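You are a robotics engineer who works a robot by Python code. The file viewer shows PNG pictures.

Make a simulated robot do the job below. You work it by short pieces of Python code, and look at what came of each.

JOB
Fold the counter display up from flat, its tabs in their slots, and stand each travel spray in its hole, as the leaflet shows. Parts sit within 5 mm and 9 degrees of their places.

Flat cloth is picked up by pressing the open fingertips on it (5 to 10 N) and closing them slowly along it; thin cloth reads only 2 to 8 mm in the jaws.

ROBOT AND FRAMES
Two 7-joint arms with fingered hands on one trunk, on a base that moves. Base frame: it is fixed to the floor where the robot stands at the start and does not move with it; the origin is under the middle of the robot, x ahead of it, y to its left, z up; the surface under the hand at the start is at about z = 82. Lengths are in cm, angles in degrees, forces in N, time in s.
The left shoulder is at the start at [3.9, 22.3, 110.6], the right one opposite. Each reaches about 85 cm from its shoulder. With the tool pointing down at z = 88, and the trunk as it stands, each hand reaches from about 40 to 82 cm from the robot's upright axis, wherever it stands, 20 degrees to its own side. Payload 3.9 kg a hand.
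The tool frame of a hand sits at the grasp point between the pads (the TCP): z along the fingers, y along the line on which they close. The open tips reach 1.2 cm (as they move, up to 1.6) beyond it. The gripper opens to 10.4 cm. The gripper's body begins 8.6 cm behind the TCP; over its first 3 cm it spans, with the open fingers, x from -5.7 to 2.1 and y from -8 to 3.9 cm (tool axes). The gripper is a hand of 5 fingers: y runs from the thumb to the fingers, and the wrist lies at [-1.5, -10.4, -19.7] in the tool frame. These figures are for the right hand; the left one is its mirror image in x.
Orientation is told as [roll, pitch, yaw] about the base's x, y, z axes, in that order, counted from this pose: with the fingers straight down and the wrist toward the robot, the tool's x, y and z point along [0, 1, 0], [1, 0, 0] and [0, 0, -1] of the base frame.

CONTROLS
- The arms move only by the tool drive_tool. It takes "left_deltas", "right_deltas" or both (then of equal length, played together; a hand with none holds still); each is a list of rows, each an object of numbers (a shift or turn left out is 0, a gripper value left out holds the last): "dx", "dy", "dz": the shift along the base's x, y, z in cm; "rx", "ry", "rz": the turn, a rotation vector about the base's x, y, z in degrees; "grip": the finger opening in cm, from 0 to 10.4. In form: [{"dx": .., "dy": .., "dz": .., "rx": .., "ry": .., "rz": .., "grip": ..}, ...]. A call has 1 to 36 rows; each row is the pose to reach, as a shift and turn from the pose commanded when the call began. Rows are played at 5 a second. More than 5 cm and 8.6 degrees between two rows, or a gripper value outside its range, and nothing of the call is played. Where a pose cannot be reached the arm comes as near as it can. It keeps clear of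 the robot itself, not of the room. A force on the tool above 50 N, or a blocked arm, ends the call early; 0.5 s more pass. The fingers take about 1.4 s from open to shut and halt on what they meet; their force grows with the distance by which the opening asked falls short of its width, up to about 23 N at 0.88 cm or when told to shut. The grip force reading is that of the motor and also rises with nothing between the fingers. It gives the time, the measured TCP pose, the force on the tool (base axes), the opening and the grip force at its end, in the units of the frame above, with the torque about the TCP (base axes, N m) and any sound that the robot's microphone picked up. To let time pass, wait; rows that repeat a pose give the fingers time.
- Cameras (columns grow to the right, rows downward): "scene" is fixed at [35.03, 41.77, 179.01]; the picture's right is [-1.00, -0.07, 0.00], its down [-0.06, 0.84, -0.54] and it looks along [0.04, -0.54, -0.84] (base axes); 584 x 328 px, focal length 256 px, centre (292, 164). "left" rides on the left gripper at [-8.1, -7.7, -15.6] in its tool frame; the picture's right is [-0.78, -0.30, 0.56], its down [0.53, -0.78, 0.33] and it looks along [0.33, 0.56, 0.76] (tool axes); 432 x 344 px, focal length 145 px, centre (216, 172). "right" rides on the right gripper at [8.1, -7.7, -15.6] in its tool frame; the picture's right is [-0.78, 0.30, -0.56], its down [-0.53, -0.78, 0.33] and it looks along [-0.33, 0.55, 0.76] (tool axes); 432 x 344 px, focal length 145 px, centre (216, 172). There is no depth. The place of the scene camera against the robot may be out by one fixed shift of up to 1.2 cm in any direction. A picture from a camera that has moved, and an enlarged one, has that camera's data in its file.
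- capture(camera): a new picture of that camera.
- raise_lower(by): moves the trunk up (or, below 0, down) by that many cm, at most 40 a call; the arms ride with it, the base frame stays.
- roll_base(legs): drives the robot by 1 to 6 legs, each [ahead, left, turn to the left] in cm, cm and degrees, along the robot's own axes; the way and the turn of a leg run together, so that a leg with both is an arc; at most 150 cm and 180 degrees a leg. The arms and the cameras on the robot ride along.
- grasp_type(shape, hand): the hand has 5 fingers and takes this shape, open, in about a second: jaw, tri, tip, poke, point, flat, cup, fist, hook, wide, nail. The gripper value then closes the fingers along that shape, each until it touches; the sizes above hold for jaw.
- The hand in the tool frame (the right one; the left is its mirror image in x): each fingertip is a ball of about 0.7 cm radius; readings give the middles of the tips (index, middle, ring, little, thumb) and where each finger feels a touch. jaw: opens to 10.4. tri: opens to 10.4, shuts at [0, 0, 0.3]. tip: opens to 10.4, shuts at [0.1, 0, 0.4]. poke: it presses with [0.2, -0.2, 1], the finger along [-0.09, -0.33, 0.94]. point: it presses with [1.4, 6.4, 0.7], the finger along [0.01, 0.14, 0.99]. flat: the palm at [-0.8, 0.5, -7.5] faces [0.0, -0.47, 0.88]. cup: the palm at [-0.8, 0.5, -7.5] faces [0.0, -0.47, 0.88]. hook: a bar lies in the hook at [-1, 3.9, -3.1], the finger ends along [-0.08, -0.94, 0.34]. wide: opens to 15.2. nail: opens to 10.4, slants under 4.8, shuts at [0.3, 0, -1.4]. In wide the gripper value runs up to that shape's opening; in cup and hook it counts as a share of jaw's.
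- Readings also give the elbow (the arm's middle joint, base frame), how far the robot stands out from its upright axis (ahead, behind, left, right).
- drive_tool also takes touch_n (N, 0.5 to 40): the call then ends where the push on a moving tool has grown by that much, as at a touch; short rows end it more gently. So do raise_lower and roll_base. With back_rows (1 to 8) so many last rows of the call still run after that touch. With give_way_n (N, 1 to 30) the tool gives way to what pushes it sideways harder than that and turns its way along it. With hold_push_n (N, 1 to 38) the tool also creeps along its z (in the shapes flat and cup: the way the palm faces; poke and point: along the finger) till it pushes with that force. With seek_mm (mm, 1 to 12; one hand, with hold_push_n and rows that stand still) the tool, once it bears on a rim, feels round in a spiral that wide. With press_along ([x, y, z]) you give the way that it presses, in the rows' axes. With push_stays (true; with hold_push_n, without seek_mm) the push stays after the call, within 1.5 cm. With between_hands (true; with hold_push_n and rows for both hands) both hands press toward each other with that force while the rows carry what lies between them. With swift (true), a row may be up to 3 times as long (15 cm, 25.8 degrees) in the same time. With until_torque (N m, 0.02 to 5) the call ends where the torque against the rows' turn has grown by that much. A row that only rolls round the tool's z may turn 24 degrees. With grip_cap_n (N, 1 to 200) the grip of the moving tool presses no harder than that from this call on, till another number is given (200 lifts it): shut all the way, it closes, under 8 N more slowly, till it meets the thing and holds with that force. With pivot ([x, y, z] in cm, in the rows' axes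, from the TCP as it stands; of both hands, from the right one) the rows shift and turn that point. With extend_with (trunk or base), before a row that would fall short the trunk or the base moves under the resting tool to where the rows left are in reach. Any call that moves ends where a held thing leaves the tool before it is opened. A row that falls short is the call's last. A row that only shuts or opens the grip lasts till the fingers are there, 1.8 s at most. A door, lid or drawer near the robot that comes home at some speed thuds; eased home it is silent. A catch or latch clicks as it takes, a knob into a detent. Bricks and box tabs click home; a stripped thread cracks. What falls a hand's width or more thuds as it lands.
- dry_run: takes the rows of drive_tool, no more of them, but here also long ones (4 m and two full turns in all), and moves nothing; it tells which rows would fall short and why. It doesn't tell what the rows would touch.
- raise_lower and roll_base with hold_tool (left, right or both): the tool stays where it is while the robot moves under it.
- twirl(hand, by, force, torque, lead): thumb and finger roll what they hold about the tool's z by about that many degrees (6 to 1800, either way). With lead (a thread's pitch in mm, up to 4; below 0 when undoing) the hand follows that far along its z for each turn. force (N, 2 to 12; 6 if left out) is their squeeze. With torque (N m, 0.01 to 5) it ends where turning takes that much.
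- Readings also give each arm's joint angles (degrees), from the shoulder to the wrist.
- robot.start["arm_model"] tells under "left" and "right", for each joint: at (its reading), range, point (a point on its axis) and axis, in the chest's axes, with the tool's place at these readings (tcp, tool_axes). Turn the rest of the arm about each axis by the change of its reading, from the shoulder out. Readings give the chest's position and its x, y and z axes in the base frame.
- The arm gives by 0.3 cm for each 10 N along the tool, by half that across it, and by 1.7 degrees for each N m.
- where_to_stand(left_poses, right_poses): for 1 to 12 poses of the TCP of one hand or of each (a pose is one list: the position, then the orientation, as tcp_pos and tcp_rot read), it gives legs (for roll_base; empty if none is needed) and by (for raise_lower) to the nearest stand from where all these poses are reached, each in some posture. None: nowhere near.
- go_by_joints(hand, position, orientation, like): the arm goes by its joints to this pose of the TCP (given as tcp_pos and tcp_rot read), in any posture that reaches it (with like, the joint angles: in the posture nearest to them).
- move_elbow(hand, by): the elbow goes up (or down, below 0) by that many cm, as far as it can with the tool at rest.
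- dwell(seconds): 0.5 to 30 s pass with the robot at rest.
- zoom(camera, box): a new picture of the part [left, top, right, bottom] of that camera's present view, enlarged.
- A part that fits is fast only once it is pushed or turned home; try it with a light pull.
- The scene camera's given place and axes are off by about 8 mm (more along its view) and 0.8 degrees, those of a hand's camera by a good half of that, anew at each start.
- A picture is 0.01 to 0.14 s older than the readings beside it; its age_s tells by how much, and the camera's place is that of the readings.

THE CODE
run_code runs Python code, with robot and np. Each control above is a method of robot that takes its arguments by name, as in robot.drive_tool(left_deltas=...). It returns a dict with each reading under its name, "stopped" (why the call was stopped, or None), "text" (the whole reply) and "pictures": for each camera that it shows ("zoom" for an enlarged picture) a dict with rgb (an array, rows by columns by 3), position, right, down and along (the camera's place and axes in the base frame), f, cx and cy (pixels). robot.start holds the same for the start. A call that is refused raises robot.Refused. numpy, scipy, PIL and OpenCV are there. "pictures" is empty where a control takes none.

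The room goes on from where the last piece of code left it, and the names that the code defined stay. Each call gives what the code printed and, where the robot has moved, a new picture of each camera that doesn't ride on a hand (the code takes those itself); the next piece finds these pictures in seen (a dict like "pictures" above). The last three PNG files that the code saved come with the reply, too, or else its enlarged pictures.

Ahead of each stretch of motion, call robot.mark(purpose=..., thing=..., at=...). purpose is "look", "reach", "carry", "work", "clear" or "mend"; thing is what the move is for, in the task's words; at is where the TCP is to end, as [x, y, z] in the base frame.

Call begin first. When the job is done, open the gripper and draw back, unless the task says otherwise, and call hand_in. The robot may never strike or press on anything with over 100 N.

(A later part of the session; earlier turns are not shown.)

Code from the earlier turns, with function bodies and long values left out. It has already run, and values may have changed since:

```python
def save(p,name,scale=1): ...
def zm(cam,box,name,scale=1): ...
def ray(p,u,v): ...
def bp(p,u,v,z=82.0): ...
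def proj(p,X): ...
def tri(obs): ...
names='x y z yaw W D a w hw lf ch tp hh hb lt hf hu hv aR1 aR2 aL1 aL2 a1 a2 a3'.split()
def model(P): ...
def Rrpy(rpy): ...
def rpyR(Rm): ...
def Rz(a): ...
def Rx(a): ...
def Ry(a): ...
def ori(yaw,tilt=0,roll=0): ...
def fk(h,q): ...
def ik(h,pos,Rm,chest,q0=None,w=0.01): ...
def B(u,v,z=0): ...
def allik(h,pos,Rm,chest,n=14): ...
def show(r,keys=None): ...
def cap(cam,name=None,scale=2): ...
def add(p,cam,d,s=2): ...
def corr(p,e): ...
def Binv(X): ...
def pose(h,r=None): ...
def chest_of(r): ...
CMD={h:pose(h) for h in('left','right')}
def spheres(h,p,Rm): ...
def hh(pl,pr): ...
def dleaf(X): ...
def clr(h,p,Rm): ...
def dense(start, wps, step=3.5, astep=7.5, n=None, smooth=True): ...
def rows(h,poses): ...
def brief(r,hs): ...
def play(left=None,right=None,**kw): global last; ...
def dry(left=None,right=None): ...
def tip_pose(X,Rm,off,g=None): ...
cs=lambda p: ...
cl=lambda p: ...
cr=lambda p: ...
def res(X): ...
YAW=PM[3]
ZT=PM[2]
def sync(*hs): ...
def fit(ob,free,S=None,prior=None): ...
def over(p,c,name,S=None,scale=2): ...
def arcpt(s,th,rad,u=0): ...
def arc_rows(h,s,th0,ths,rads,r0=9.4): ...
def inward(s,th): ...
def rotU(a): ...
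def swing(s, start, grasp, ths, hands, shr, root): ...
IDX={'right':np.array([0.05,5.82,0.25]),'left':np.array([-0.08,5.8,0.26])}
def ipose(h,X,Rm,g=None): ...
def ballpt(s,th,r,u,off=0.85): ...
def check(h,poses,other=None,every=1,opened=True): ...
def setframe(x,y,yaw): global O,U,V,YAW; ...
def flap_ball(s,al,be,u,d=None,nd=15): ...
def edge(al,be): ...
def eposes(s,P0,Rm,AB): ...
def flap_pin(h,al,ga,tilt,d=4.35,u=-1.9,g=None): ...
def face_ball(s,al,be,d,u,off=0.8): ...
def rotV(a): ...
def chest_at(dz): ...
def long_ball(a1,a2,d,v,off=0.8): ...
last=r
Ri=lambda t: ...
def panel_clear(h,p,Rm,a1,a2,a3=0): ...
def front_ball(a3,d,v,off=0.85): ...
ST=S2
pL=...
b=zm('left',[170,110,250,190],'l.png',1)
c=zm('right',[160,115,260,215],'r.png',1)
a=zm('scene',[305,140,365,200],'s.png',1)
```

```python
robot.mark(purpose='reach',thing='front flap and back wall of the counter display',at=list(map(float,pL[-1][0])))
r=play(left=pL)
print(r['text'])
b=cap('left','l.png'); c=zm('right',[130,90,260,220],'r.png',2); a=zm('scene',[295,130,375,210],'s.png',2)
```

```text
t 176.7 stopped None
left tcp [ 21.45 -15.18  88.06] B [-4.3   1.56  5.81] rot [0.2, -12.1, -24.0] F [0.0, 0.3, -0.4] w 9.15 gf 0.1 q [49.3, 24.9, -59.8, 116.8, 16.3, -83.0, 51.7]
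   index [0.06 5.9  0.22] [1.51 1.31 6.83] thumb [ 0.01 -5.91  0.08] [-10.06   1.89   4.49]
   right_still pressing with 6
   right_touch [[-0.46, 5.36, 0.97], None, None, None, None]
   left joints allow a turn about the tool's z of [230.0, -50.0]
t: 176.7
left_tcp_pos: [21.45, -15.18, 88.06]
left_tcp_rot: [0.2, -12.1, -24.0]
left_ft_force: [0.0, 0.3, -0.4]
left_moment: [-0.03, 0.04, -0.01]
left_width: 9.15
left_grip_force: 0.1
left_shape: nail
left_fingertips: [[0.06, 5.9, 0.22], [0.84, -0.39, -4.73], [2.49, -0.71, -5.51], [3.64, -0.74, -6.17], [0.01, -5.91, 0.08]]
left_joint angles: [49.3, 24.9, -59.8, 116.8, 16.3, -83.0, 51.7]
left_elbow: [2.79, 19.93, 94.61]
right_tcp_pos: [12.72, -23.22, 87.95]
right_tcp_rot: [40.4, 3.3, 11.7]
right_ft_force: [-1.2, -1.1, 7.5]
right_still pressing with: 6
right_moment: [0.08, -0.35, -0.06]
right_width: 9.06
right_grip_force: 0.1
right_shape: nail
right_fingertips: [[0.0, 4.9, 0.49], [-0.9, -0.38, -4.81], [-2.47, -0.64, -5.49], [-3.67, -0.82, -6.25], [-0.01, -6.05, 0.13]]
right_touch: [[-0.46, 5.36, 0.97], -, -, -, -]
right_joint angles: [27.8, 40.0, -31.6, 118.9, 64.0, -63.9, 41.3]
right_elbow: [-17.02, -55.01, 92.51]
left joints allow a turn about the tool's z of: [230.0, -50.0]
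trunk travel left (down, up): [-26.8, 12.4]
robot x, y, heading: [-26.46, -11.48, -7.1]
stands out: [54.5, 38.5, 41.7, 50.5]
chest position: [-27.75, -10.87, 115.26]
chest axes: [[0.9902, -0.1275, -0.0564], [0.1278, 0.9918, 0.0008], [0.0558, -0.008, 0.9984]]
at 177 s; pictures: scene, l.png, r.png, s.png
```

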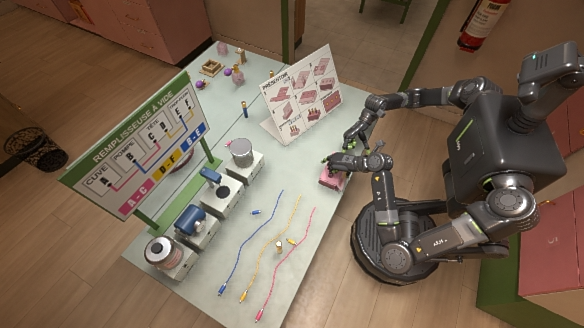

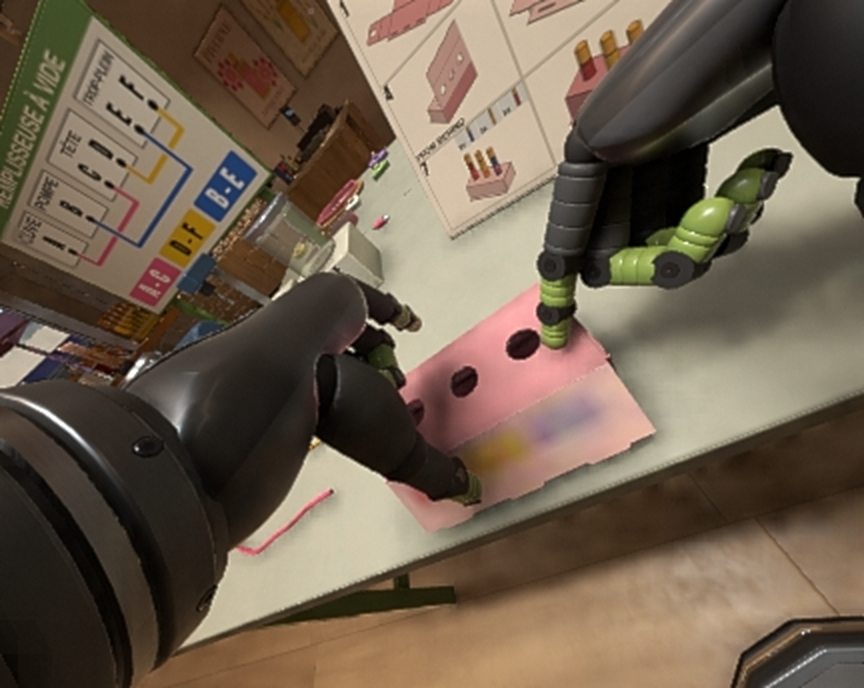

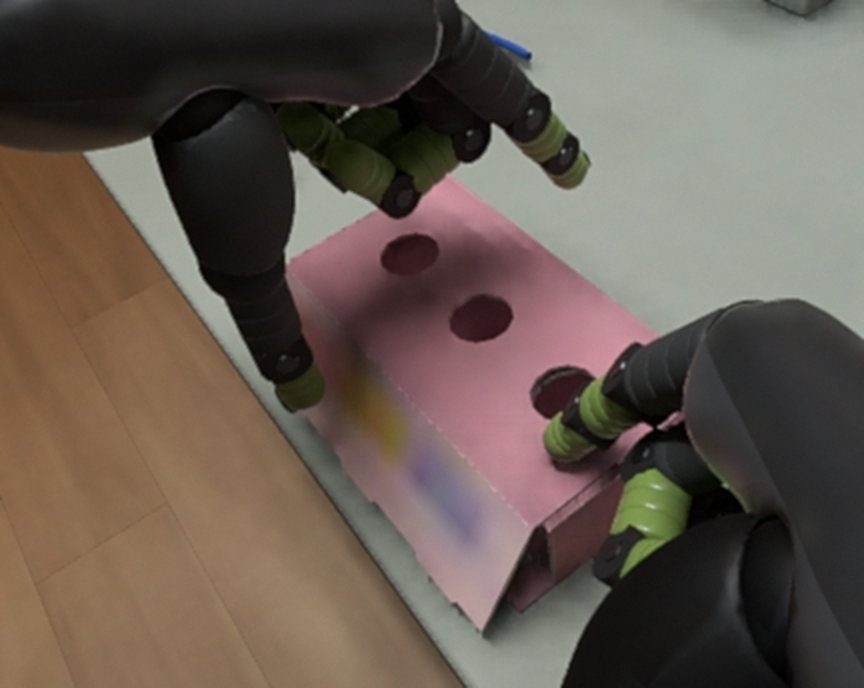

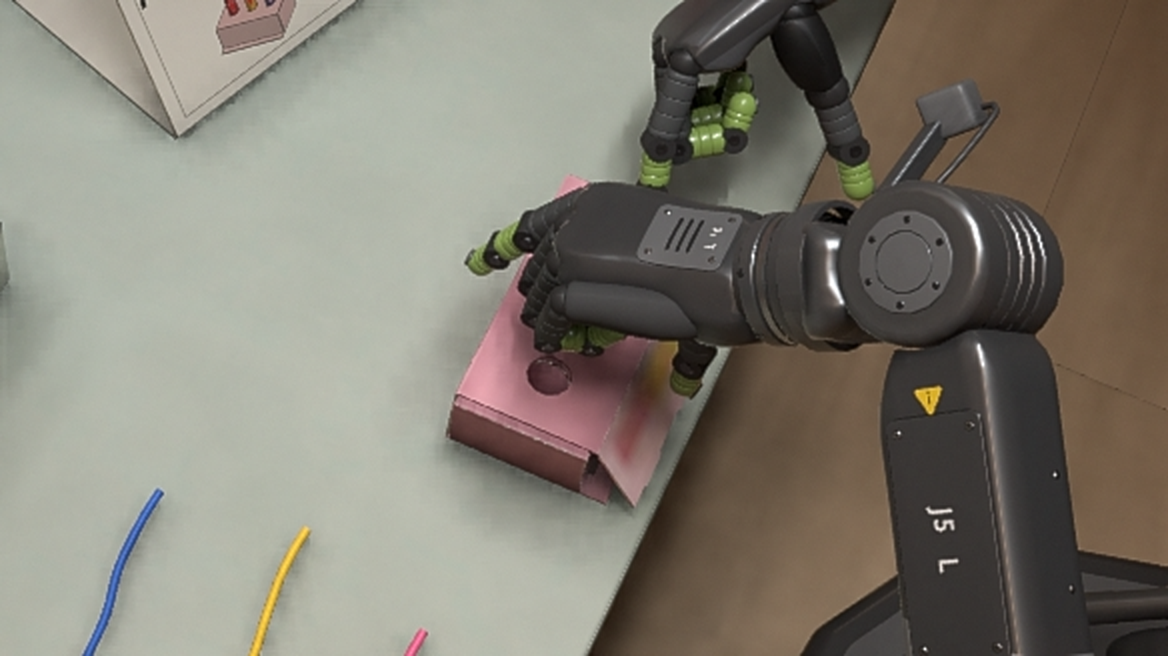

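```python
ob=[(c,2,dict(tfR=(530,523),eR=(484,632),tfL=(287,265),btL=(448,175),hL=(410,253),hM=(481,317),FR=(519,611)),2),
    (b,1,dict(eR=(654,434),tfR=(607,361),eL=(430,533),hM=(464,381),hR=(522,343)),2),
    (a,0,dict(btL=(457,393),tfL=(598,452),eL=(635,505),btR=(572,177),hL=(549,375),FL=(604,503)),2)]
S=fit(ob,['x','y','yaw','a1','a2','a3'])
m=model(S)
for k in ['btL','btR','tfL','tfR','eL','eR']: print(k,Binv(m[k]).round(2))
print(Binv(np.array(last['right_tcp_pos'])+pose('right')[1]@np.array(last['right_fingertips'][0])))
```

```text
{'x': 24.74, 'y': -18.13, 'yaw': -22.62, 'a1': 91.61, 'a2': 89.9, 'a3': 52.42} rms 1.12
btL [-0.08  7.47  4.65]
btR [-0.53 -7.5   4.65]
tfL [-7.31  7.69  4.46]
tfR [-7.76 -7.28  4.46]
eL [-9.95  7.77  0.83]
eR [-10.4   -7.2    0.83]
[-5.66 -6.17  5.05]
at 177 s; pictures: none, as the robot has not moved
```

```python
ST=S; setframe(24.74,-18.13,-22.62)
sync('left','right')
RS=ori(YAW-1,8)
def lgrip(ui,zi,g,v=1.0,Rm=None):
    Rm=RS if Rm is None else Rm
    return (B(ui,v,zi)-Rm@np.array([0,g/2+0.7,0.25]),Rm,g)
w=[lgrip(1.3,5.2,10.4),lgrip(1.15,3.9,10.4)]
p1=dense((*pose('left'),10.4),w,step=1.0,n=5)
p1+= [lgrip(1.05,3.9,9.9),lgrip(0.95,3.9,9.4),lgrip(0.95,3.9,9.4),lgrip(0.95,3.9,9.4),lgrip(0.95,3.9,9.4)]
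pr,Rr=pose('right')
p2=[(pr,Rr,None)]*7+[(pr+np.array([0,0,d]),Rr,None) for d in (0.3,0.6,0.6)]
check('left',p1,every=2)
print(dry(left=p1,right=p2))
```

```text
0 idx [1.5 1.2 6.4] thumb [-10.1   1.5   4.2] hh 5.3 (11, 11) leaf 24.3 tab 7.4 q [ 68.  30. -82. 116.  24. -77.  70.] 0.0
2 idx [1.2 1.  4.9] thumb [-10.5   1.2   3.2] hh 5.2 (11, 11) leaf 23.9 tab 6.3 q [ 69.  29. -83. 114.  27. -77.  70.] 0.0
4 idx [1.  1.  3.9] thumb [-10.6   1.2   2.3] hh 5.7 (11, 11) leaf 23.7 tab 5.4 q [ 67.  29. -82. 113.  25. -76.  69.] 0.0
6 idx [1.3 1.  4. ] thumb [-10.3   1.2   2.4] hh 5.6 (11, 11) leaf 23.4 tab 5.5 q [ 67.  29. -82. 113.  26. -76.  69.] 0.0
8 idx [1.3 1.  4. ] thumb [-10.3   1.2   2.4] hh 5.6 (11, 11) leaf 23.4 tab 5.5 q [ 67.  29. -82. 113.  26. -76.  69.] 0.0
9 idx [1.3 1.  4. ] thumb [-10.3   1.2   2.4] hh 5.6 (11, 11) leaf 23.4 tab 5.5 q [ 67.  29. -82. 113.  26. -76.  69.] 0.0
every row is in reach
left fingertips at the last pose, as now bent (base frame): [[26.5, -17.5, 86.3], [20.5, -14.0, 90.3], [20.8, -12.3, 91.1], [21.1, -11.2, 91.7], [15.8, -12.9, 84.8]]
right fingertips at the last pose, as now bent (base frame): [[17.5, -21.9, 87.8], [13.4, -26.9, 91.4], [13.4, -28.6, 91.0], [13.5, -29.9, 90.8], [6.9, -24.3, 88.7]]
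None
at 179 s; pictures: scene
```

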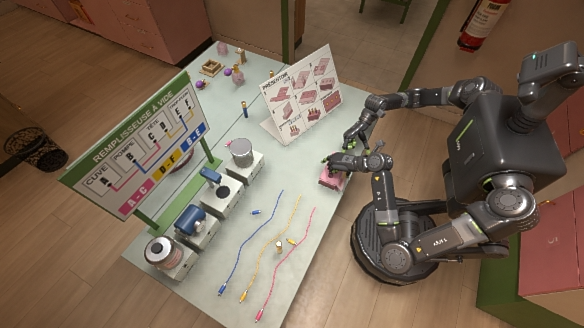

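```python
robot.mark(purpose='work',thing='front flap of the counter display',at=list(map(float,p1[-1][0])))
r=play(left=p1,right=p2)
b=zm('left',[160,110,360,290],'l.png',2); c=zm('right',[130,90,260,220],'r.png',2); a=zm('scene',[295,130,375,210],'s.png',2)
```

```text
t 181.9 stopped None
left tcp [ 21.16 -15.15  85.64] B [-4.45  1.37  3.39] rot [0.0, -7.8, -23.4] F [-0.1, 0.0, -0.7] w 8.97 gf 0.2 q [48.6, 23.6, -60.1, 113.3, 18.2, -83.3, 51.1]
   index [-0.07  5.39  0.24] [0.92 1.23 3.88] thumb [ 0.03 -5.46  0.3 ] [-9.82  1.48  2.35]
right tcp [ 12.84 -23.28  88.33] B [-9.   -9.33  6.08] rot [40.2, 4.1, 11.6] F [-1.3, 0.5, 0.2] w 9.26 gf 0.0 q [28.7, 40.0, -31.6, 119.0, 64.5, -65.2, 42.0]
   index [-0.04  5.5   0.31] [-4.58 -6.12  5.42] thumb [-0.01 -6.05  0.13] [-14.04 -12.67   6.41]
   left_touch [None, None, None, None, [0.04, -5.03, 0.84]]
   left joints allow a turn about the tool's z of [220.0, -50.0]
   right joints allow a turn about the tool's z of [170.0, -200.0]
at 183 s; pictures: scene, l.png, r.png, s.png
```

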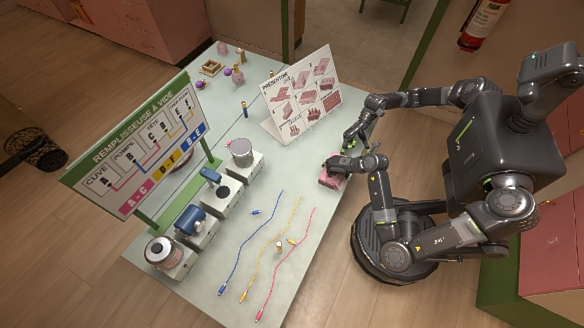

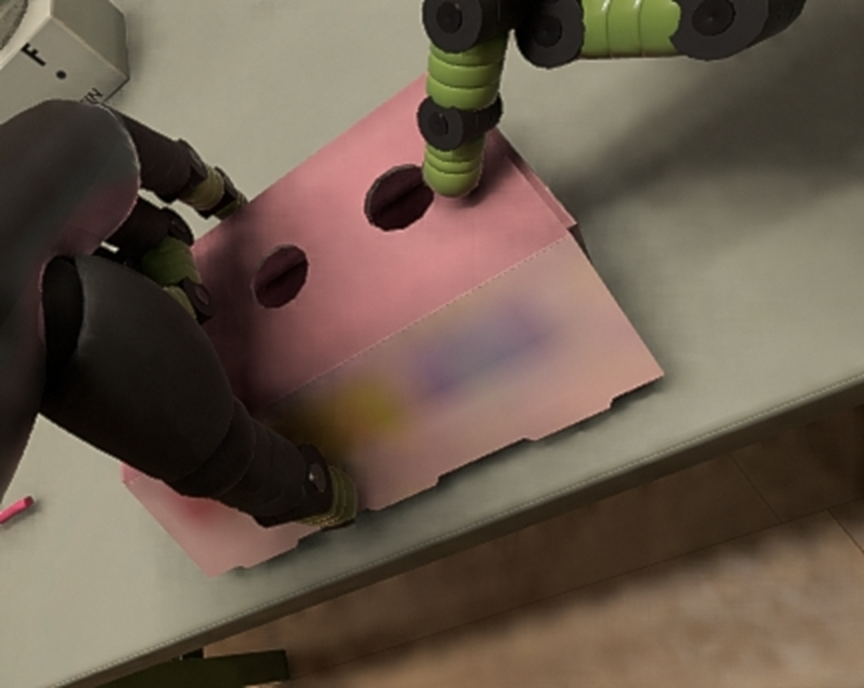

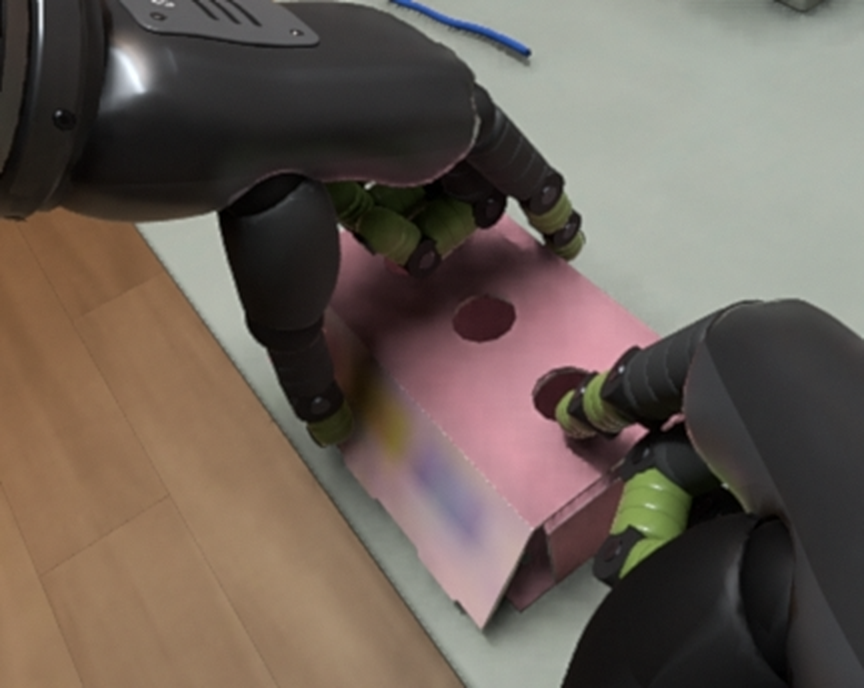

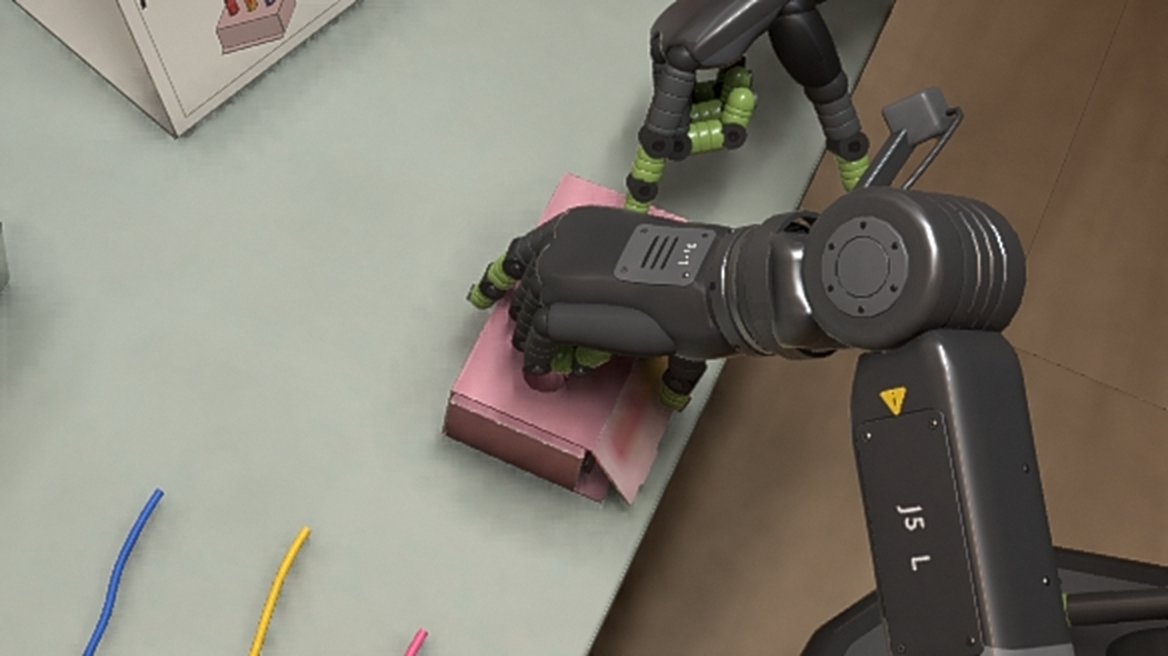

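```python
ob=[(c,2,dict(tfR=(531,527),eR=(484,628),hM=(484,318),FR=(518,610)),2),
    (b,1,dict(eR=(664,375),tfR=(571,231),eL=(212,577),tfL=(124,482),hM=(280,276),hR=(399,198)),2),
    (a,0,dict(btL=(454,390),tfL=(594,448),eL=(630,503),btR=(568,174),FL=(601,501)),2)]
S=fit(ob,['x','y','yaw','a1','a2','a3'])
m=model(S)
for k in ['btL','btR','tfL','tfR','eL','eR']: print(k,Binv(m[k]).round(2))
print(last['text'])
```

```text
{'x': 24.77, 'y': -18.31, 'yaw': -23.18, 'a1': 90.91, 'a2': 89.09, 'a3': 54.23} rms 1.24
btL [0.1  7.33 4.65]
btR [-0.05 -7.64  4.65]
tfL [-7.13  7.4   4.65]
tfR [-7.28 -7.57  4.65]
eL [-9.76  7.42  1.01]
eR [-9.9  -7.54  1.01]
t: 181.9
left_tcp_pos: [21.16, -15.15, 85.64]
left_tcp_rot: [0.0, -7.8, -23.4]
left_ft_force: [-0.1, 0.0, -0.7]
left_moment: [-0.01, 0.03, 0.0]
left_width: 8.97
left_grip_force: 0.2
left_shape: nail
left_fingertips: [[-0.07, 5.39, 0.24], [0.84, -0.39, -4.73], [2.49, -0.71, -5.51], [3.64, -0.74, -6.17], [0.03, -5.46, 0.3]]
left_touch: [-, -, -, -, [0.04, -5.03, 0.84]]
left_joint angles: [48.6, 23.6, -60.1, 113.3, 18.2, -83.3, 51.1]
left_elbow: [2.96, 19.46, 94.26]
right_tcp_pos: [12.84, -23.28, 88.33]
right_tcp_rot: [40.2, 4.1, 11.6]
right_ft_force: [-1.3, 0.5, 0.2]
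right_moment: [-0.02, -0.01, 0.02]
right_width: 9.26
right_grip_force: 0.0
right_shape: nail
right_fingertips: [[-0.04, 5.5, 0.31], [-0.9, -0.38, -4.81], [-2.47, -0.64, -5.49], [-3.67, -0.82, -6.25], [-0.01, -6.05, 0.13]]
right_joint angles: [28.7, 40.0, -31.6, 119.0, 64.5, -65.2, 42.0]
right_elbow: [-16.9, -55.06, 92.69]
left joints allow a turn about the tool's z of: [220.0, -50.0]
right joints allow a turn about the tool's z of: [170.0, -200.0]
trunk travel left (down, up): [-26.8, 12.4]
robot x, y, heading: [-26.46, -11.48, -7.1]
stands out: [54.0, 38.5, 41.0, 50.5]
chest position: [-27.78, -10.82, 115.35]
chest axes: [[0.9902, -0.1275, -0.0573], [0.1278, 0.9918, 0.0006], [0.0567, -0.008, 0.9984]]
at 183 s; pictures: none, as the robot has not moved
```

```python
ST=S; setframe(24.77,-18.31,-23.18)
pl,Rl=pose('left'); print(Binv(pl+Rl@np.array(last['left_fingertips'][0])), Binv(CMD['left'][0]+CMD['left'][1]@[0,5.4,0.25]))
i0=Binv(CMD['left'][0]+CMD['left'][1]@[0,5.4,0.25])
p1=[]
for g,t,dz in ((9.0,7.5,0.05),(8.6,7,0.1),(8.6,6.8,0.1),(8.2,6.5,0.1),(8.2,6.5,0.1),(7.8,6.5,0.1),(7.8,6.5,0.1),(7.8,6.5,0.1)):
    p1.append(lgrip(i0[0]-0.03,i0[2]+dz,g,v=i0[1],Rm=ori(-23.6,t)))
pr,Rr=CMD['right']; tip=np.array(last['right_fingertips'][0]); cur=pose('right')[0]+pose('right')[1]@tip
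d=B(-6.0,-5.7,5.95)-cur; print(d)
p2=[(pr+d*np.array([s,s,z]),Rr,None) for s,z in ((0.1,0.7),(0.5,1),(0.9,1),(1,1),(1,1),(1,1),(1,1),(1,1))]
robot.mark(purpose='work',thing='front flap of the counter display',at=list(map(float,p1[-1][0])))
r=play(left=p1,right=p2,grip_cap_n=8)
b=zm('left',[160,110,360,290],'l.png',2); c=zm('right',[130,90,260,220],'r.png',2); a=zm('scene',[295,130,375,210],'s.png',2)
```

```text
[0.81 1.39 3.88] [0.84 1.16 3.9 ]
[-1.15  0.83  0.53]
t 184.7 stopped None
left tcp [ 21.9  -15.64  86.02] B [-3.69  1.32  3.77] rot [0.0, -6.4, -23.5] F [-0.6, -0.5, -0.1] w 8.52 gf 8.5 q [50.0, 22.3, -59.6, 111.2, 20.1, -84.0, 50.1]
   index [-0.04  4.47  0.45] [0.8  1.26 3.82] thumb [ 0.   -4.46  0.4 ] [-8.08  1.35  2.88]
right tcp [ 11.75 -22.47  89.01] B [-10.33  -8.95   6.76] rot [40.3, 4.1, 11.6] F [0.3, 1.0, 0.3] w 9.25 gf 0.1 q [28.2, 40.0, -31.9, 122.1, 62.8, -66.1, 45.0]
   index [-0.07  5.76  0.2 ] [-5.67 -5.62  6.15] thumb [-0.01 -6.05  0.13] [-15.34 -12.33   7.09]
   left_mean force [-0.41, 0.26, 0.11]
   left_touch [[-0.06, 3.82, -0.09], None, None, None, [0.04, -3.77, 0.46]]
   right_mean force [-0.16, 0.22, -0.14]
   left joints allow a turn about the tool's z of [210.0, -50.0]
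   right joints allow a turn about the tool's z of [130.0, -200.0]
at 185 s; pictures: scene, l.png, r.png, s.png
```

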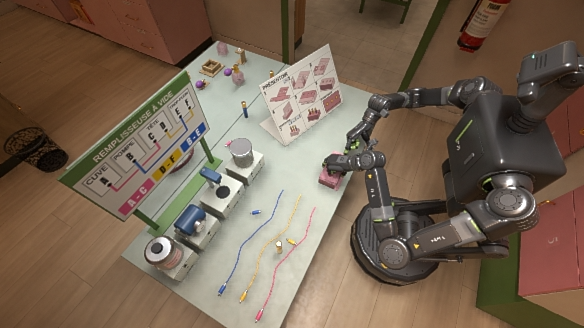

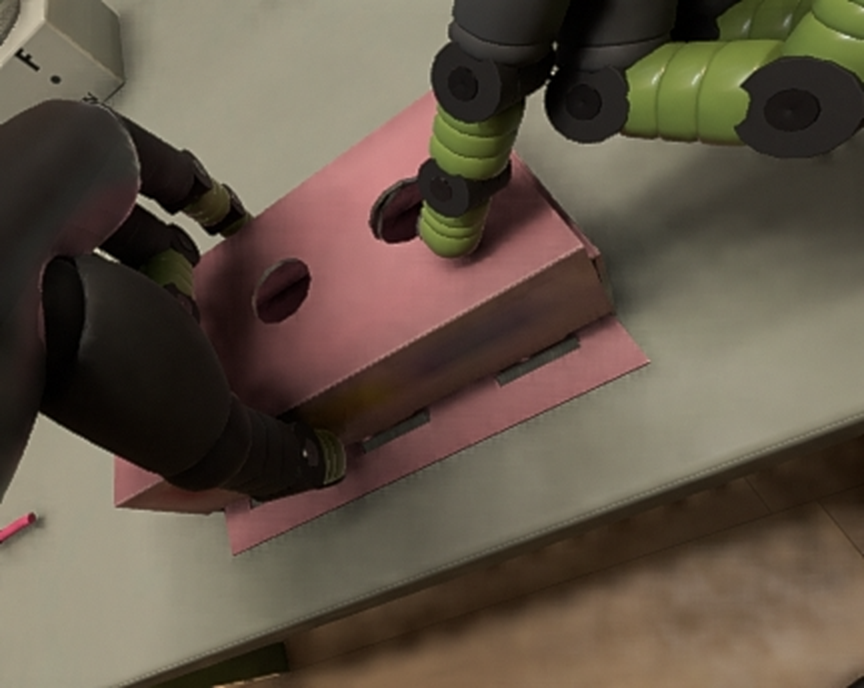

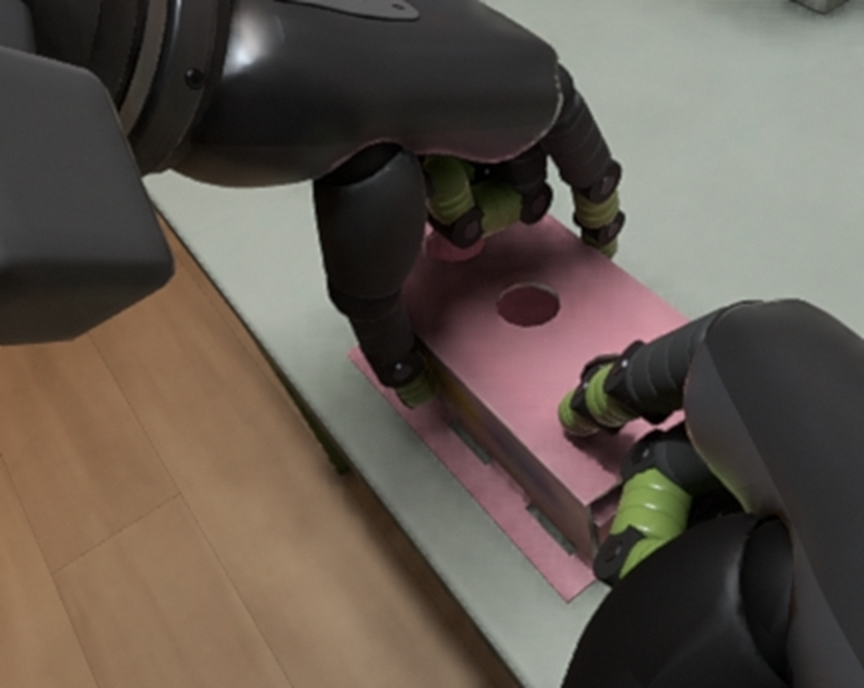

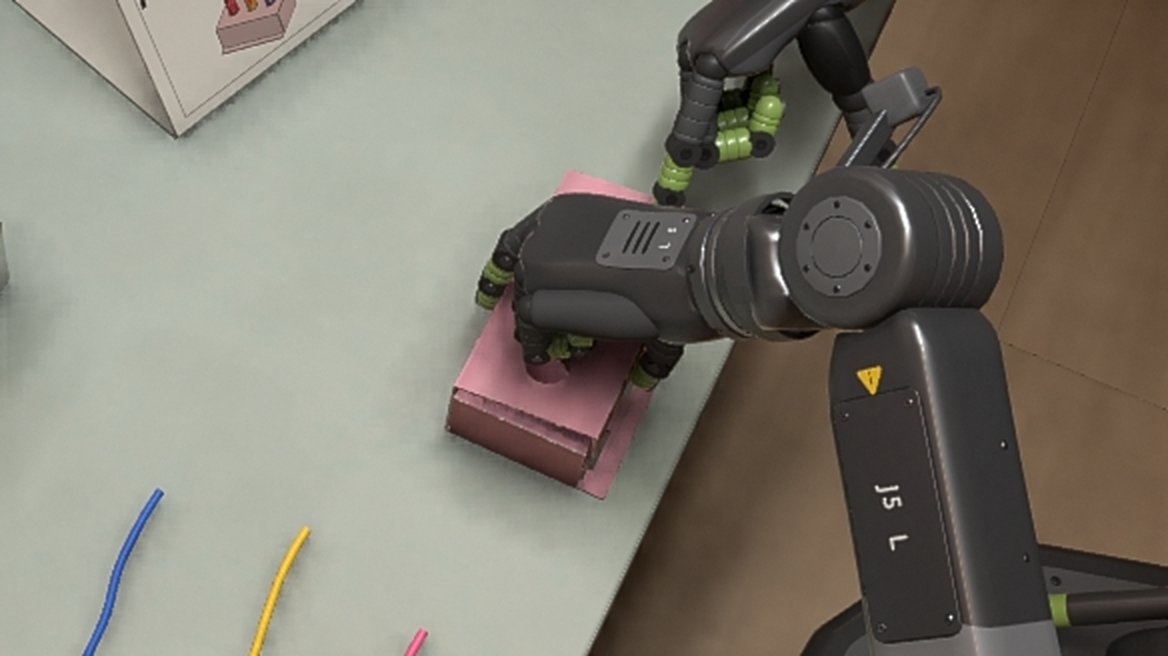

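```python
b2=zm('left',[255,160,325,230],'l.png',2); c2=zm('right',[185,160,235,210],'r.png',2); a2=zm('scene',[320,170,345,195],'s.png',2)
ob=[(c,2,dict(tfR=(588,505),hM=(528,305),FR=(568,602),FL=(349,355),btL=(550,217)),2),
    (b,1,dict(eR=(610,312),tfR=(584,246),FL=(233,555),FR=(649,363),tfL=(116,506),hM=(283,290),eL=(222,513)),2),
    (a,0,dict(btL=(455,385),tfL=(593,438),btR=(571,171),FL=(603,498)),2)]
S=fit(ob,['x','y','yaw','a1','a2','a3'])
m=model(S)
for k in ['btL','btR','tfL','tfR','eL','eR','FR','FL']: print(k,Binv(m[k]).round(2))
for uv in [(498,385),(579,347),(496,375),(577,336),(365,451),(430,419),(428,408)]:
    print(uv,Binv(bp(cl(b),uv[0]/2,uv[1]/2,ZT)).round(2))
```

```text
{'x': 24.87, 'y': -18.44, 'yaw': -22.93, 'a1': 91.89, 'a2': 81.28, 'a3': 98.06} rms 6.51
btL [-0.04  7.41  4.65]
btR [ 0.02 -7.56  4.65]
tfL [-7.23  7.38  5.51]
tfR [-7.16 -7.59  5.51]
eL [-7.13  7.38  1.02]
eR [-7.06 -7.59  1.02]
FR [-8.44 -7.6   0.  ]
FL [-8.51  7.37  0.  ]
(498, 385) [-7.16 -3.76  0.  ]
(579, 347) [-7.2  -6.36  0.  ]
(496, 375) [-6.86 -3.86  0.  ]
(577, 336) [-6.89 -6.49  0.  ]
(365, 451) [-7.2   1.22  0.  ]
(430, 419) [-7.19 -1.32  0.  ]
(428, 408) [-6.85 -1.41  0.  ]
at 188 s; pictures: l.png, r.png, s.png
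```

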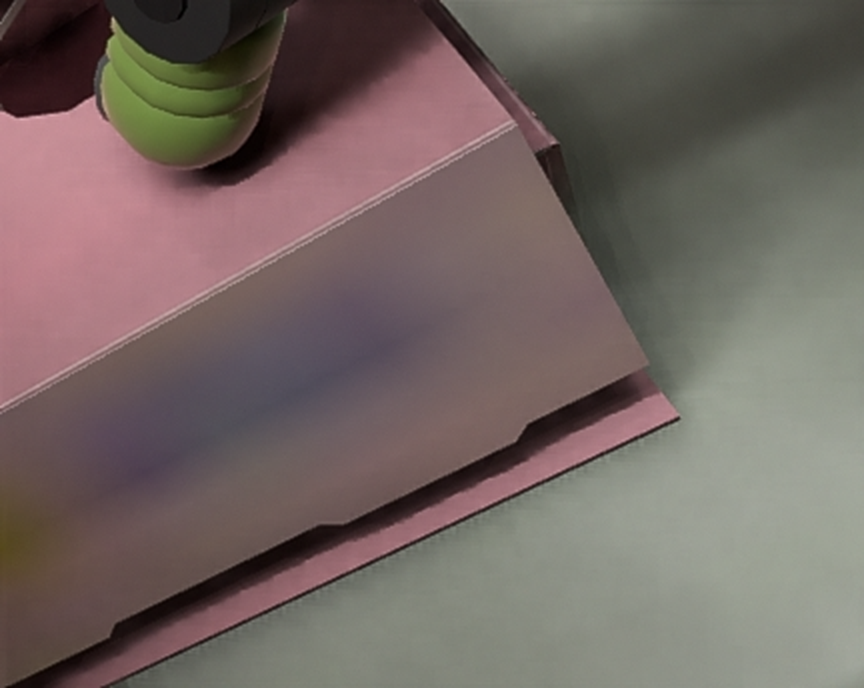

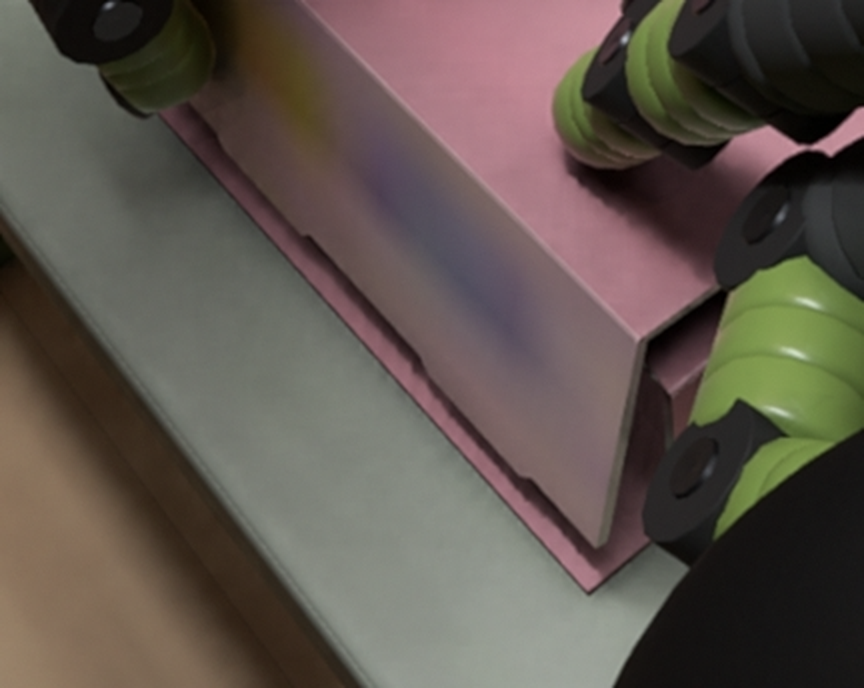

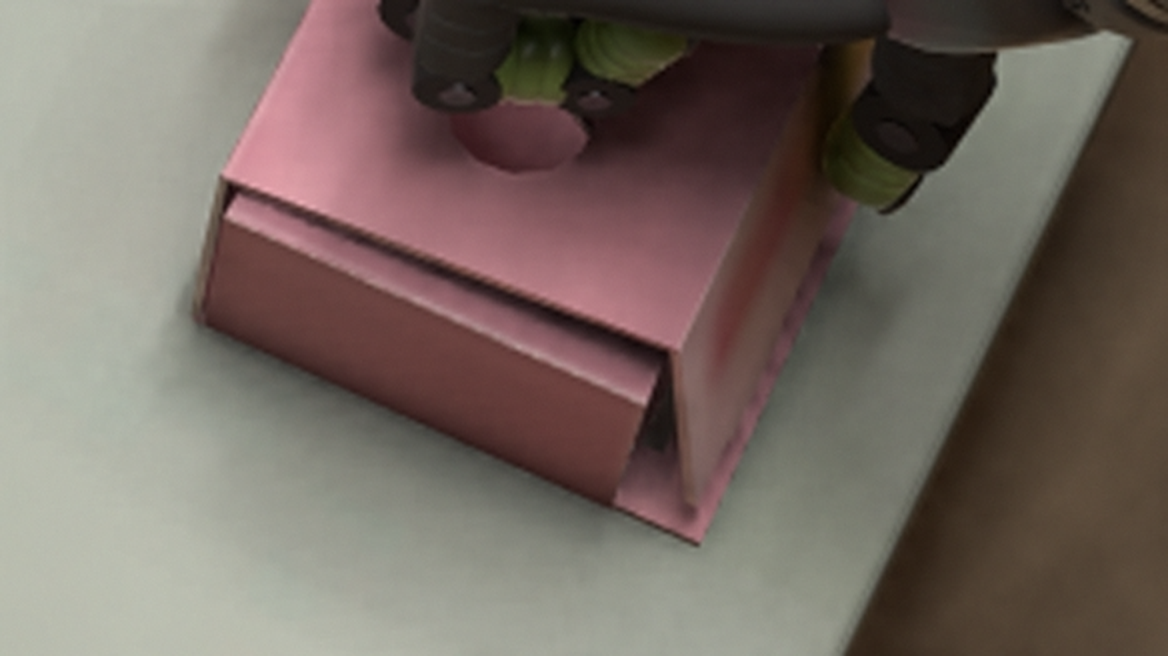

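```python
r=robot.capture(camera='left'); print(r.keys()); print(r['text'])
ob=[(c2,2,dict(tfR=(640,341),eR=(600,546),FR=(589,593)),2),
    (b2,1,dict(eR=(648,365),tfR=(515,123),FR=(680,418)),2),
    (a2,0,dict(btL=(226,177),tfL=(678,350),FL=(699,543),eL=(692,506),BL=(200,322)),2)]
S=fit(ob,['x','y','yaw','a1','a2','a3'])
m=model(S)
for k in ['btL','btR','tfL','tfR','eL','eR','FR','FL']: print(k,Binv(m[k]).round(2))
```

```text
dict_keys(['stopped', 'text', 'taken', 'pictures'])
taken
{'x': 25.03, 'y': -18.42, 'yaw': -22.48, 'a1': 92.29, 'a2': 81.21, 'a3': 84.32} rms 2.35
btL [0.   7.49 4.65]
btR [ 0.18 -7.48  4.65]
tfL [-7.18  7.4   5.47]
tfR [-7.   -7.57  5.47]
eL [-8.13  7.39  1.08]
eR [-7.95 -7.58  1.08]
FR [-8.25 -7.59  0.  ]
FL [-8.43  7.38  0.  ]
at 190 s; pictures: none, as the robot has not moved
```

```python
r=robot.dwell(seconds=0.5); last=r; brief(r,['left','right'])
b2=zm('left',[200,140,330,260],'l.png',2)
```

```text
t 192.4 stopped None
left tcp [ 21.92 -15.52  85.96] B [-3.72  1.44  3.71] rot [-0.2, -6.0, -23.5] F [-0.9, 0.2, -0.2] w 7.65 gf 0.1 q [50.0, 22.3, -59.4, 111.0, 20.6, -84.1, 50.0]
   index [0.05 4.67 0.35] [0.96 1.47 3.85] thumb [-0.01 -4.8   0.35] [-8.46  1.46  2.86]
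right tcp [ 11.75 -22.47  89.01] B [-10.33  -8.95   6.76] rot [40.3, 4.1, 11.6] F [0.6, 0.3, -1.2] w 9.25 gf 0.0 q [28.2, 40.0, -31.9, 122.1, 62.8, -66.1, 45.0]
   index [-0.07  5.76  0.2 ] [-5.67 -5.62  6.15] thumb [-0.01 -6.05  0.13] [-15.34 -12.33   7.09]
   left_mean force [-0.28, -0.3, 0.11]
   left_touch [[0.01, 4.16, 0.1], None, None, None, [-0.03, -4.21, 0.5]]
   right_mean force [0.3, -0.05, 0.1]
at 192 s; pictures: scene, l.png
```

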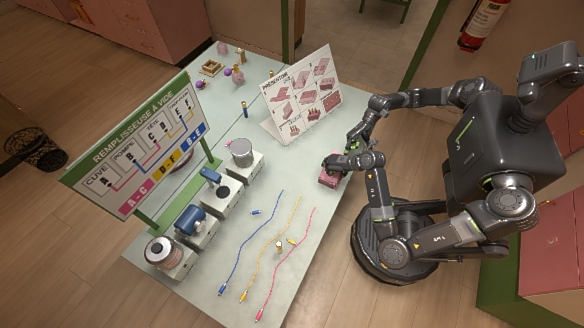

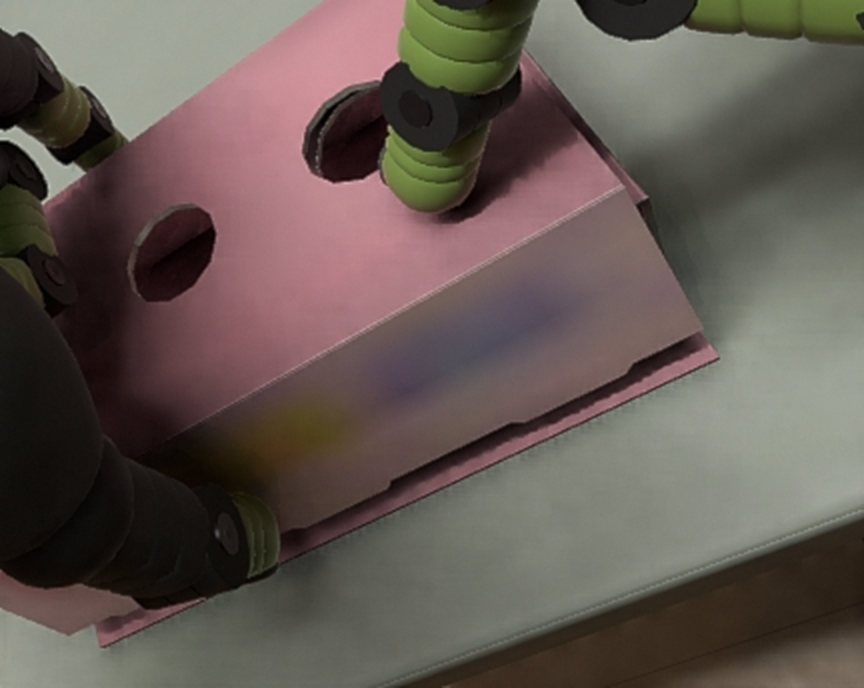

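```python
p1=[];p2=[]
pr,Rr=CMD['right']
for t,dz in ((6.5,0),(6.5,0),(6.5,0),(6.5,0),(7.5,-0.15),(9,-0.35),(10.5,-0.55),(12,-0.8),(12.5,-0.95),(12.5,-0.95)):
    q=lgrip(i0[0]-0.03,i0[2]+0.1-(t-6.5)*0.015,7.5,v=i0[1],Rm=ori(-23.3,t)); p1.append((q[0],q[1],6.8))
    p2.append((pr+np.array([0,0,dz]),Rr,None))
robot.mark(purpose='work',thing='tabs of the front flap into their slots',at=list(map(float,p1[-1][0])))
r=play(left=p1,right=p2,grip_cap_n=5)
print([l for l in r['text'].split('\n') if 'sound' in l or 'click' in l or 'hear' in l])
b2=zm('left',[200,140,330,260],'l.png',2); c2=zm('right',[160,140,240,220],'r.png',2); a2=zm('scene',[320,170,345,195],'s.png',2)
```

```text
t 195.0 stopped None
left tcp [ 22.05 -15.68  85.5 ] B [-3.54  1.35  3.25] rot [0.1, -12.3, -23.4] F [0.1, 0.0, 0.1] w 7.37 gf 5.2 q [47.0, 24.0, -60.8, 113.3, 13.1, -79.3, 52.0]
   index [-0.04  4.38  0.33] [0.81 1.29 3.86] thumb [-0.1  -4.46  0.33] [-7.82  1.26  1.98]
right tcp [ 11.73 -22.25  88.03] B [-10.44  -8.75   5.78] rot [40.3, 3.6, 11.5] F [-0.1, -0.5, 3.7] w 9.03 gf 0.1 q [26.8, 39.9, -32.2, 121.5, 61.9, -64.4, 43.9]
   index [0.13 5.98 0.21] [-5.67 -5.17  5.33] thumb [-0.01 -6.05  0.13] [-15.45 -12.13   6.05]
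   left_touch [[-0.09, 4.0, -0.03], None, None, None, [-0.01, -3.86, 0.43]]
   right_touch [[-0.45, 6.65, 0.58], None, None, None, None]
   left joints allow a turn about the tool's z of [220.0, -70.0]
   right joints allow a turn about the tool's z of [130.0, -200.0]
[]
at 196 s; pictures: scene, l.png, r.png, s.png
```

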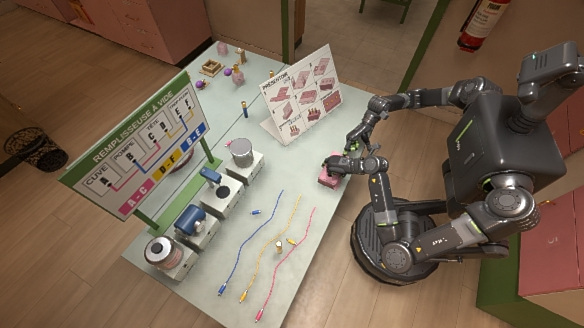

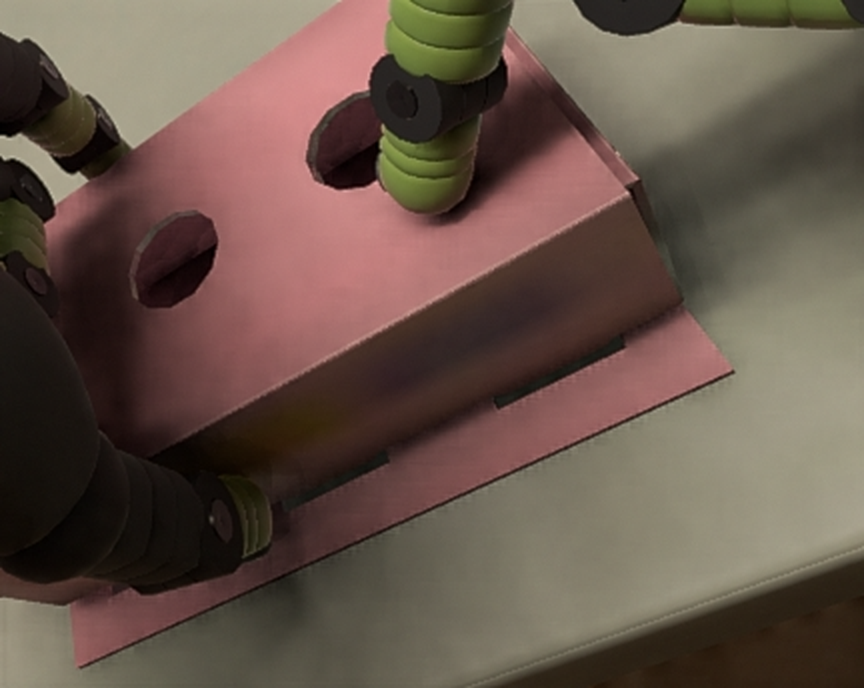

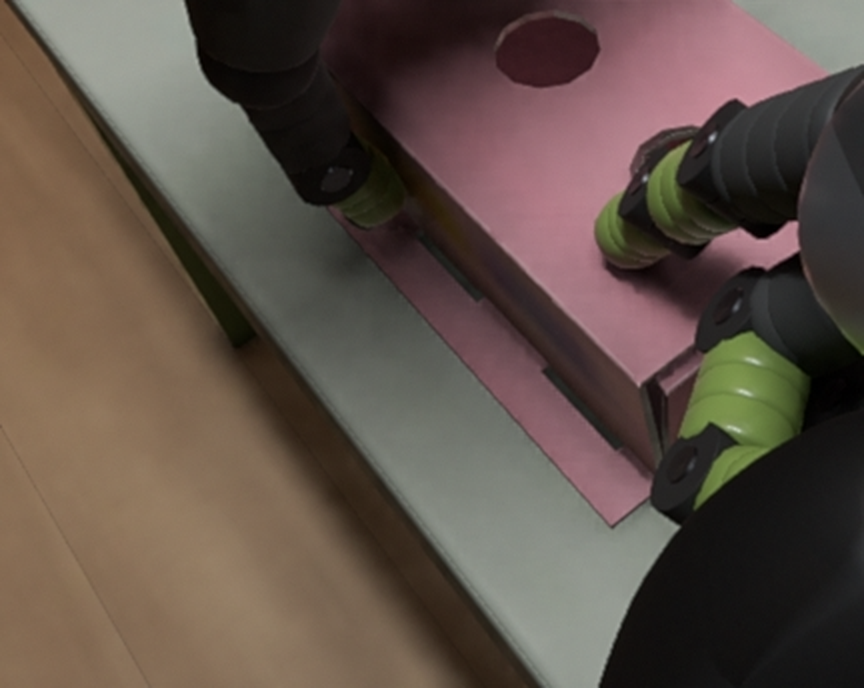

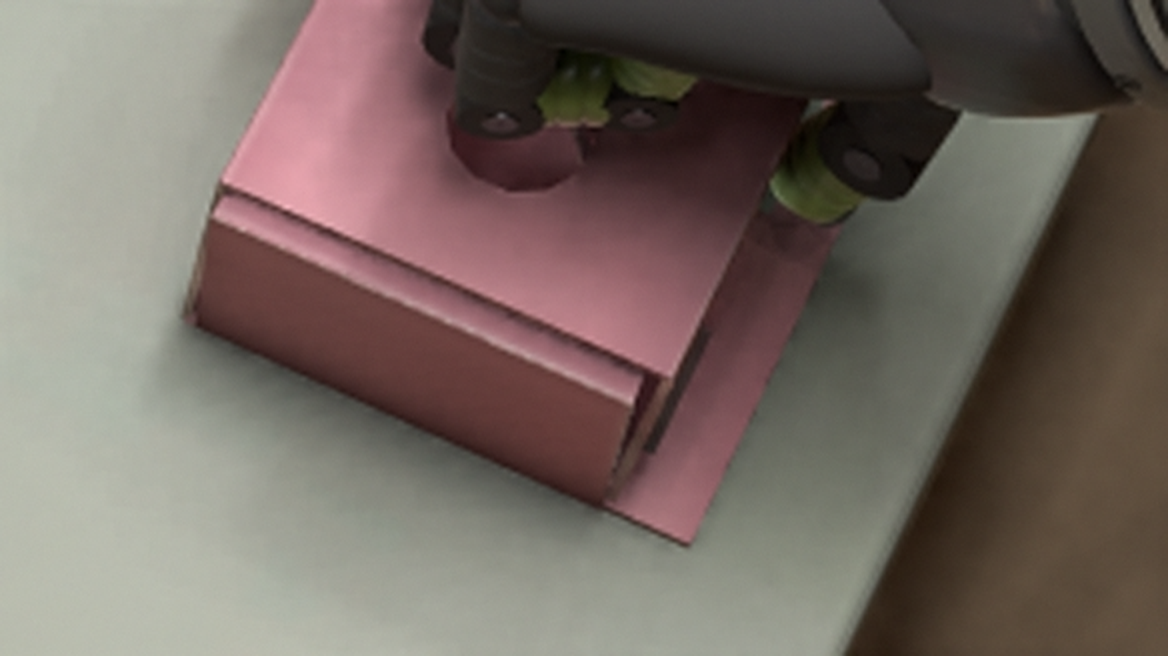

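```python
pl,Rl=CMD['left']
p1=[(pl,Rl,7.75)]*4
robot.mark(purpose='work',thing='tabs of the front flap into their slots',at=list(map(float,pl)))
r=play(left=p1)
print(r['text'])
b2=zm('left',[200,140,330,260],'l.png',2); c2=zm('right',[160,140,240,220],'r.png',2); a2=zm('scene',[320,170,345,195],'s.png',2)
```

```text
t 197.0 stopped None
left tcp [ 22.06 -15.68  85.54] B [-3.53  1.35  3.29] rot [0.1, -12.4, -23.5] F [1.3, -0.4, -0.8] w 7.63 gf 0.0 q [47.0, 24.0, -60.8, 113.3, 13.0, -79.2, 52.1]
   index [-0.01  4.54  0.4 ] [0.99 1.32 3.87] thumb [-0.03 -4.74  0.28] [-8.1   1.35  2.  ]
   left_mean force [-0.29, -0.16, -0.13]
   left_touch [[-0.06, 3.89, -0.01], None, None, None, [0.0, -4.06, 0.43]]
   right_mean force [1.6, -0.15, 5.64]
   right_touch [[-0.58, 5.43, 1.01], None, None, None, None]
   left joints allow a turn about the tool's z of [220.0, -70.0]
   heard click, click, click
t: 197.0
left_tcp_pos: [22.06, -15.68, 85.54]
left_tcp_rot: [0.1, -12.4, -23.5]
left_ft_force: [1.3, -0.4, -0.8]
left_mean force: [-0.29, -0.16, -0.13]
left_moment: [0.01, -0.01, 0.0]
left_width: 7.63
left_grip_force: 0.0
left_shape: nail
left_fingertips: [[-0.01, 4.54, 0.4], [0.8, -0.34, -5.64], [2.5, -0.53, -6.4], [3.73, -0.7, -6.9], [-0.03, -4.74, 0.28]]
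left_touch: [[-0.06, 3.89, -0.01], -, -, -, [0.0, -4.06, 0.43]]
left_joint angles: [47.0, 24.0, -60.8, 113.3, 13.0, -79.2, 52.1]
left_elbow: [2.25, 19.28, 93.53]
right_tcp_pos: [11.59, -22.21, 88.06]
right_tcp_rot: [40.5, 3.4, 11.6]
right_ft_force: [0.6, -0.2, 5.4]
right_mean force: [1.6, -0.15, 5.64]
right_moment: [0.08, -0.33, -0.03]
right_width: 8.97
right_grip_force: 0.1
right_shape: nail
right_fingertips: [[0.04, 4.88, 0.51], [-0.9, -0.38, -4.81], [-2.47, -0.64, -5.49], [-3.67, -0.82, -6.25], [-0.01, -6.05, 0.13]]
right_touch: [[-0.58, 5.43, 1.01], -, -, -, -]
right_joint angles: [26.8, 39.9, -32.1, 121.6, 61.9, -64.2, 43.8]
right_elbow: [-17.56, -54.97, 92.07]
left joints allow a turn about the tool's z of: [220.0, -70.0]
trunk travel left (down, up): [-26.8, 12.4]
robot x, y, heading: [-26.46, -11.48, -7.1]
stands out: [53.9, 38.5, 41.2, 50.3]
chest position: [-27.8, -10.88, 115.26]
chest axes: [[0.9902, -0.1275, -0.0568], [0.1278, 0.9918, 0.0006], [0.0562, -0.0078, 0.9984]]
heard: click, click, click
at 198 s; pictures: scene, l.png, r.png, s.png
```

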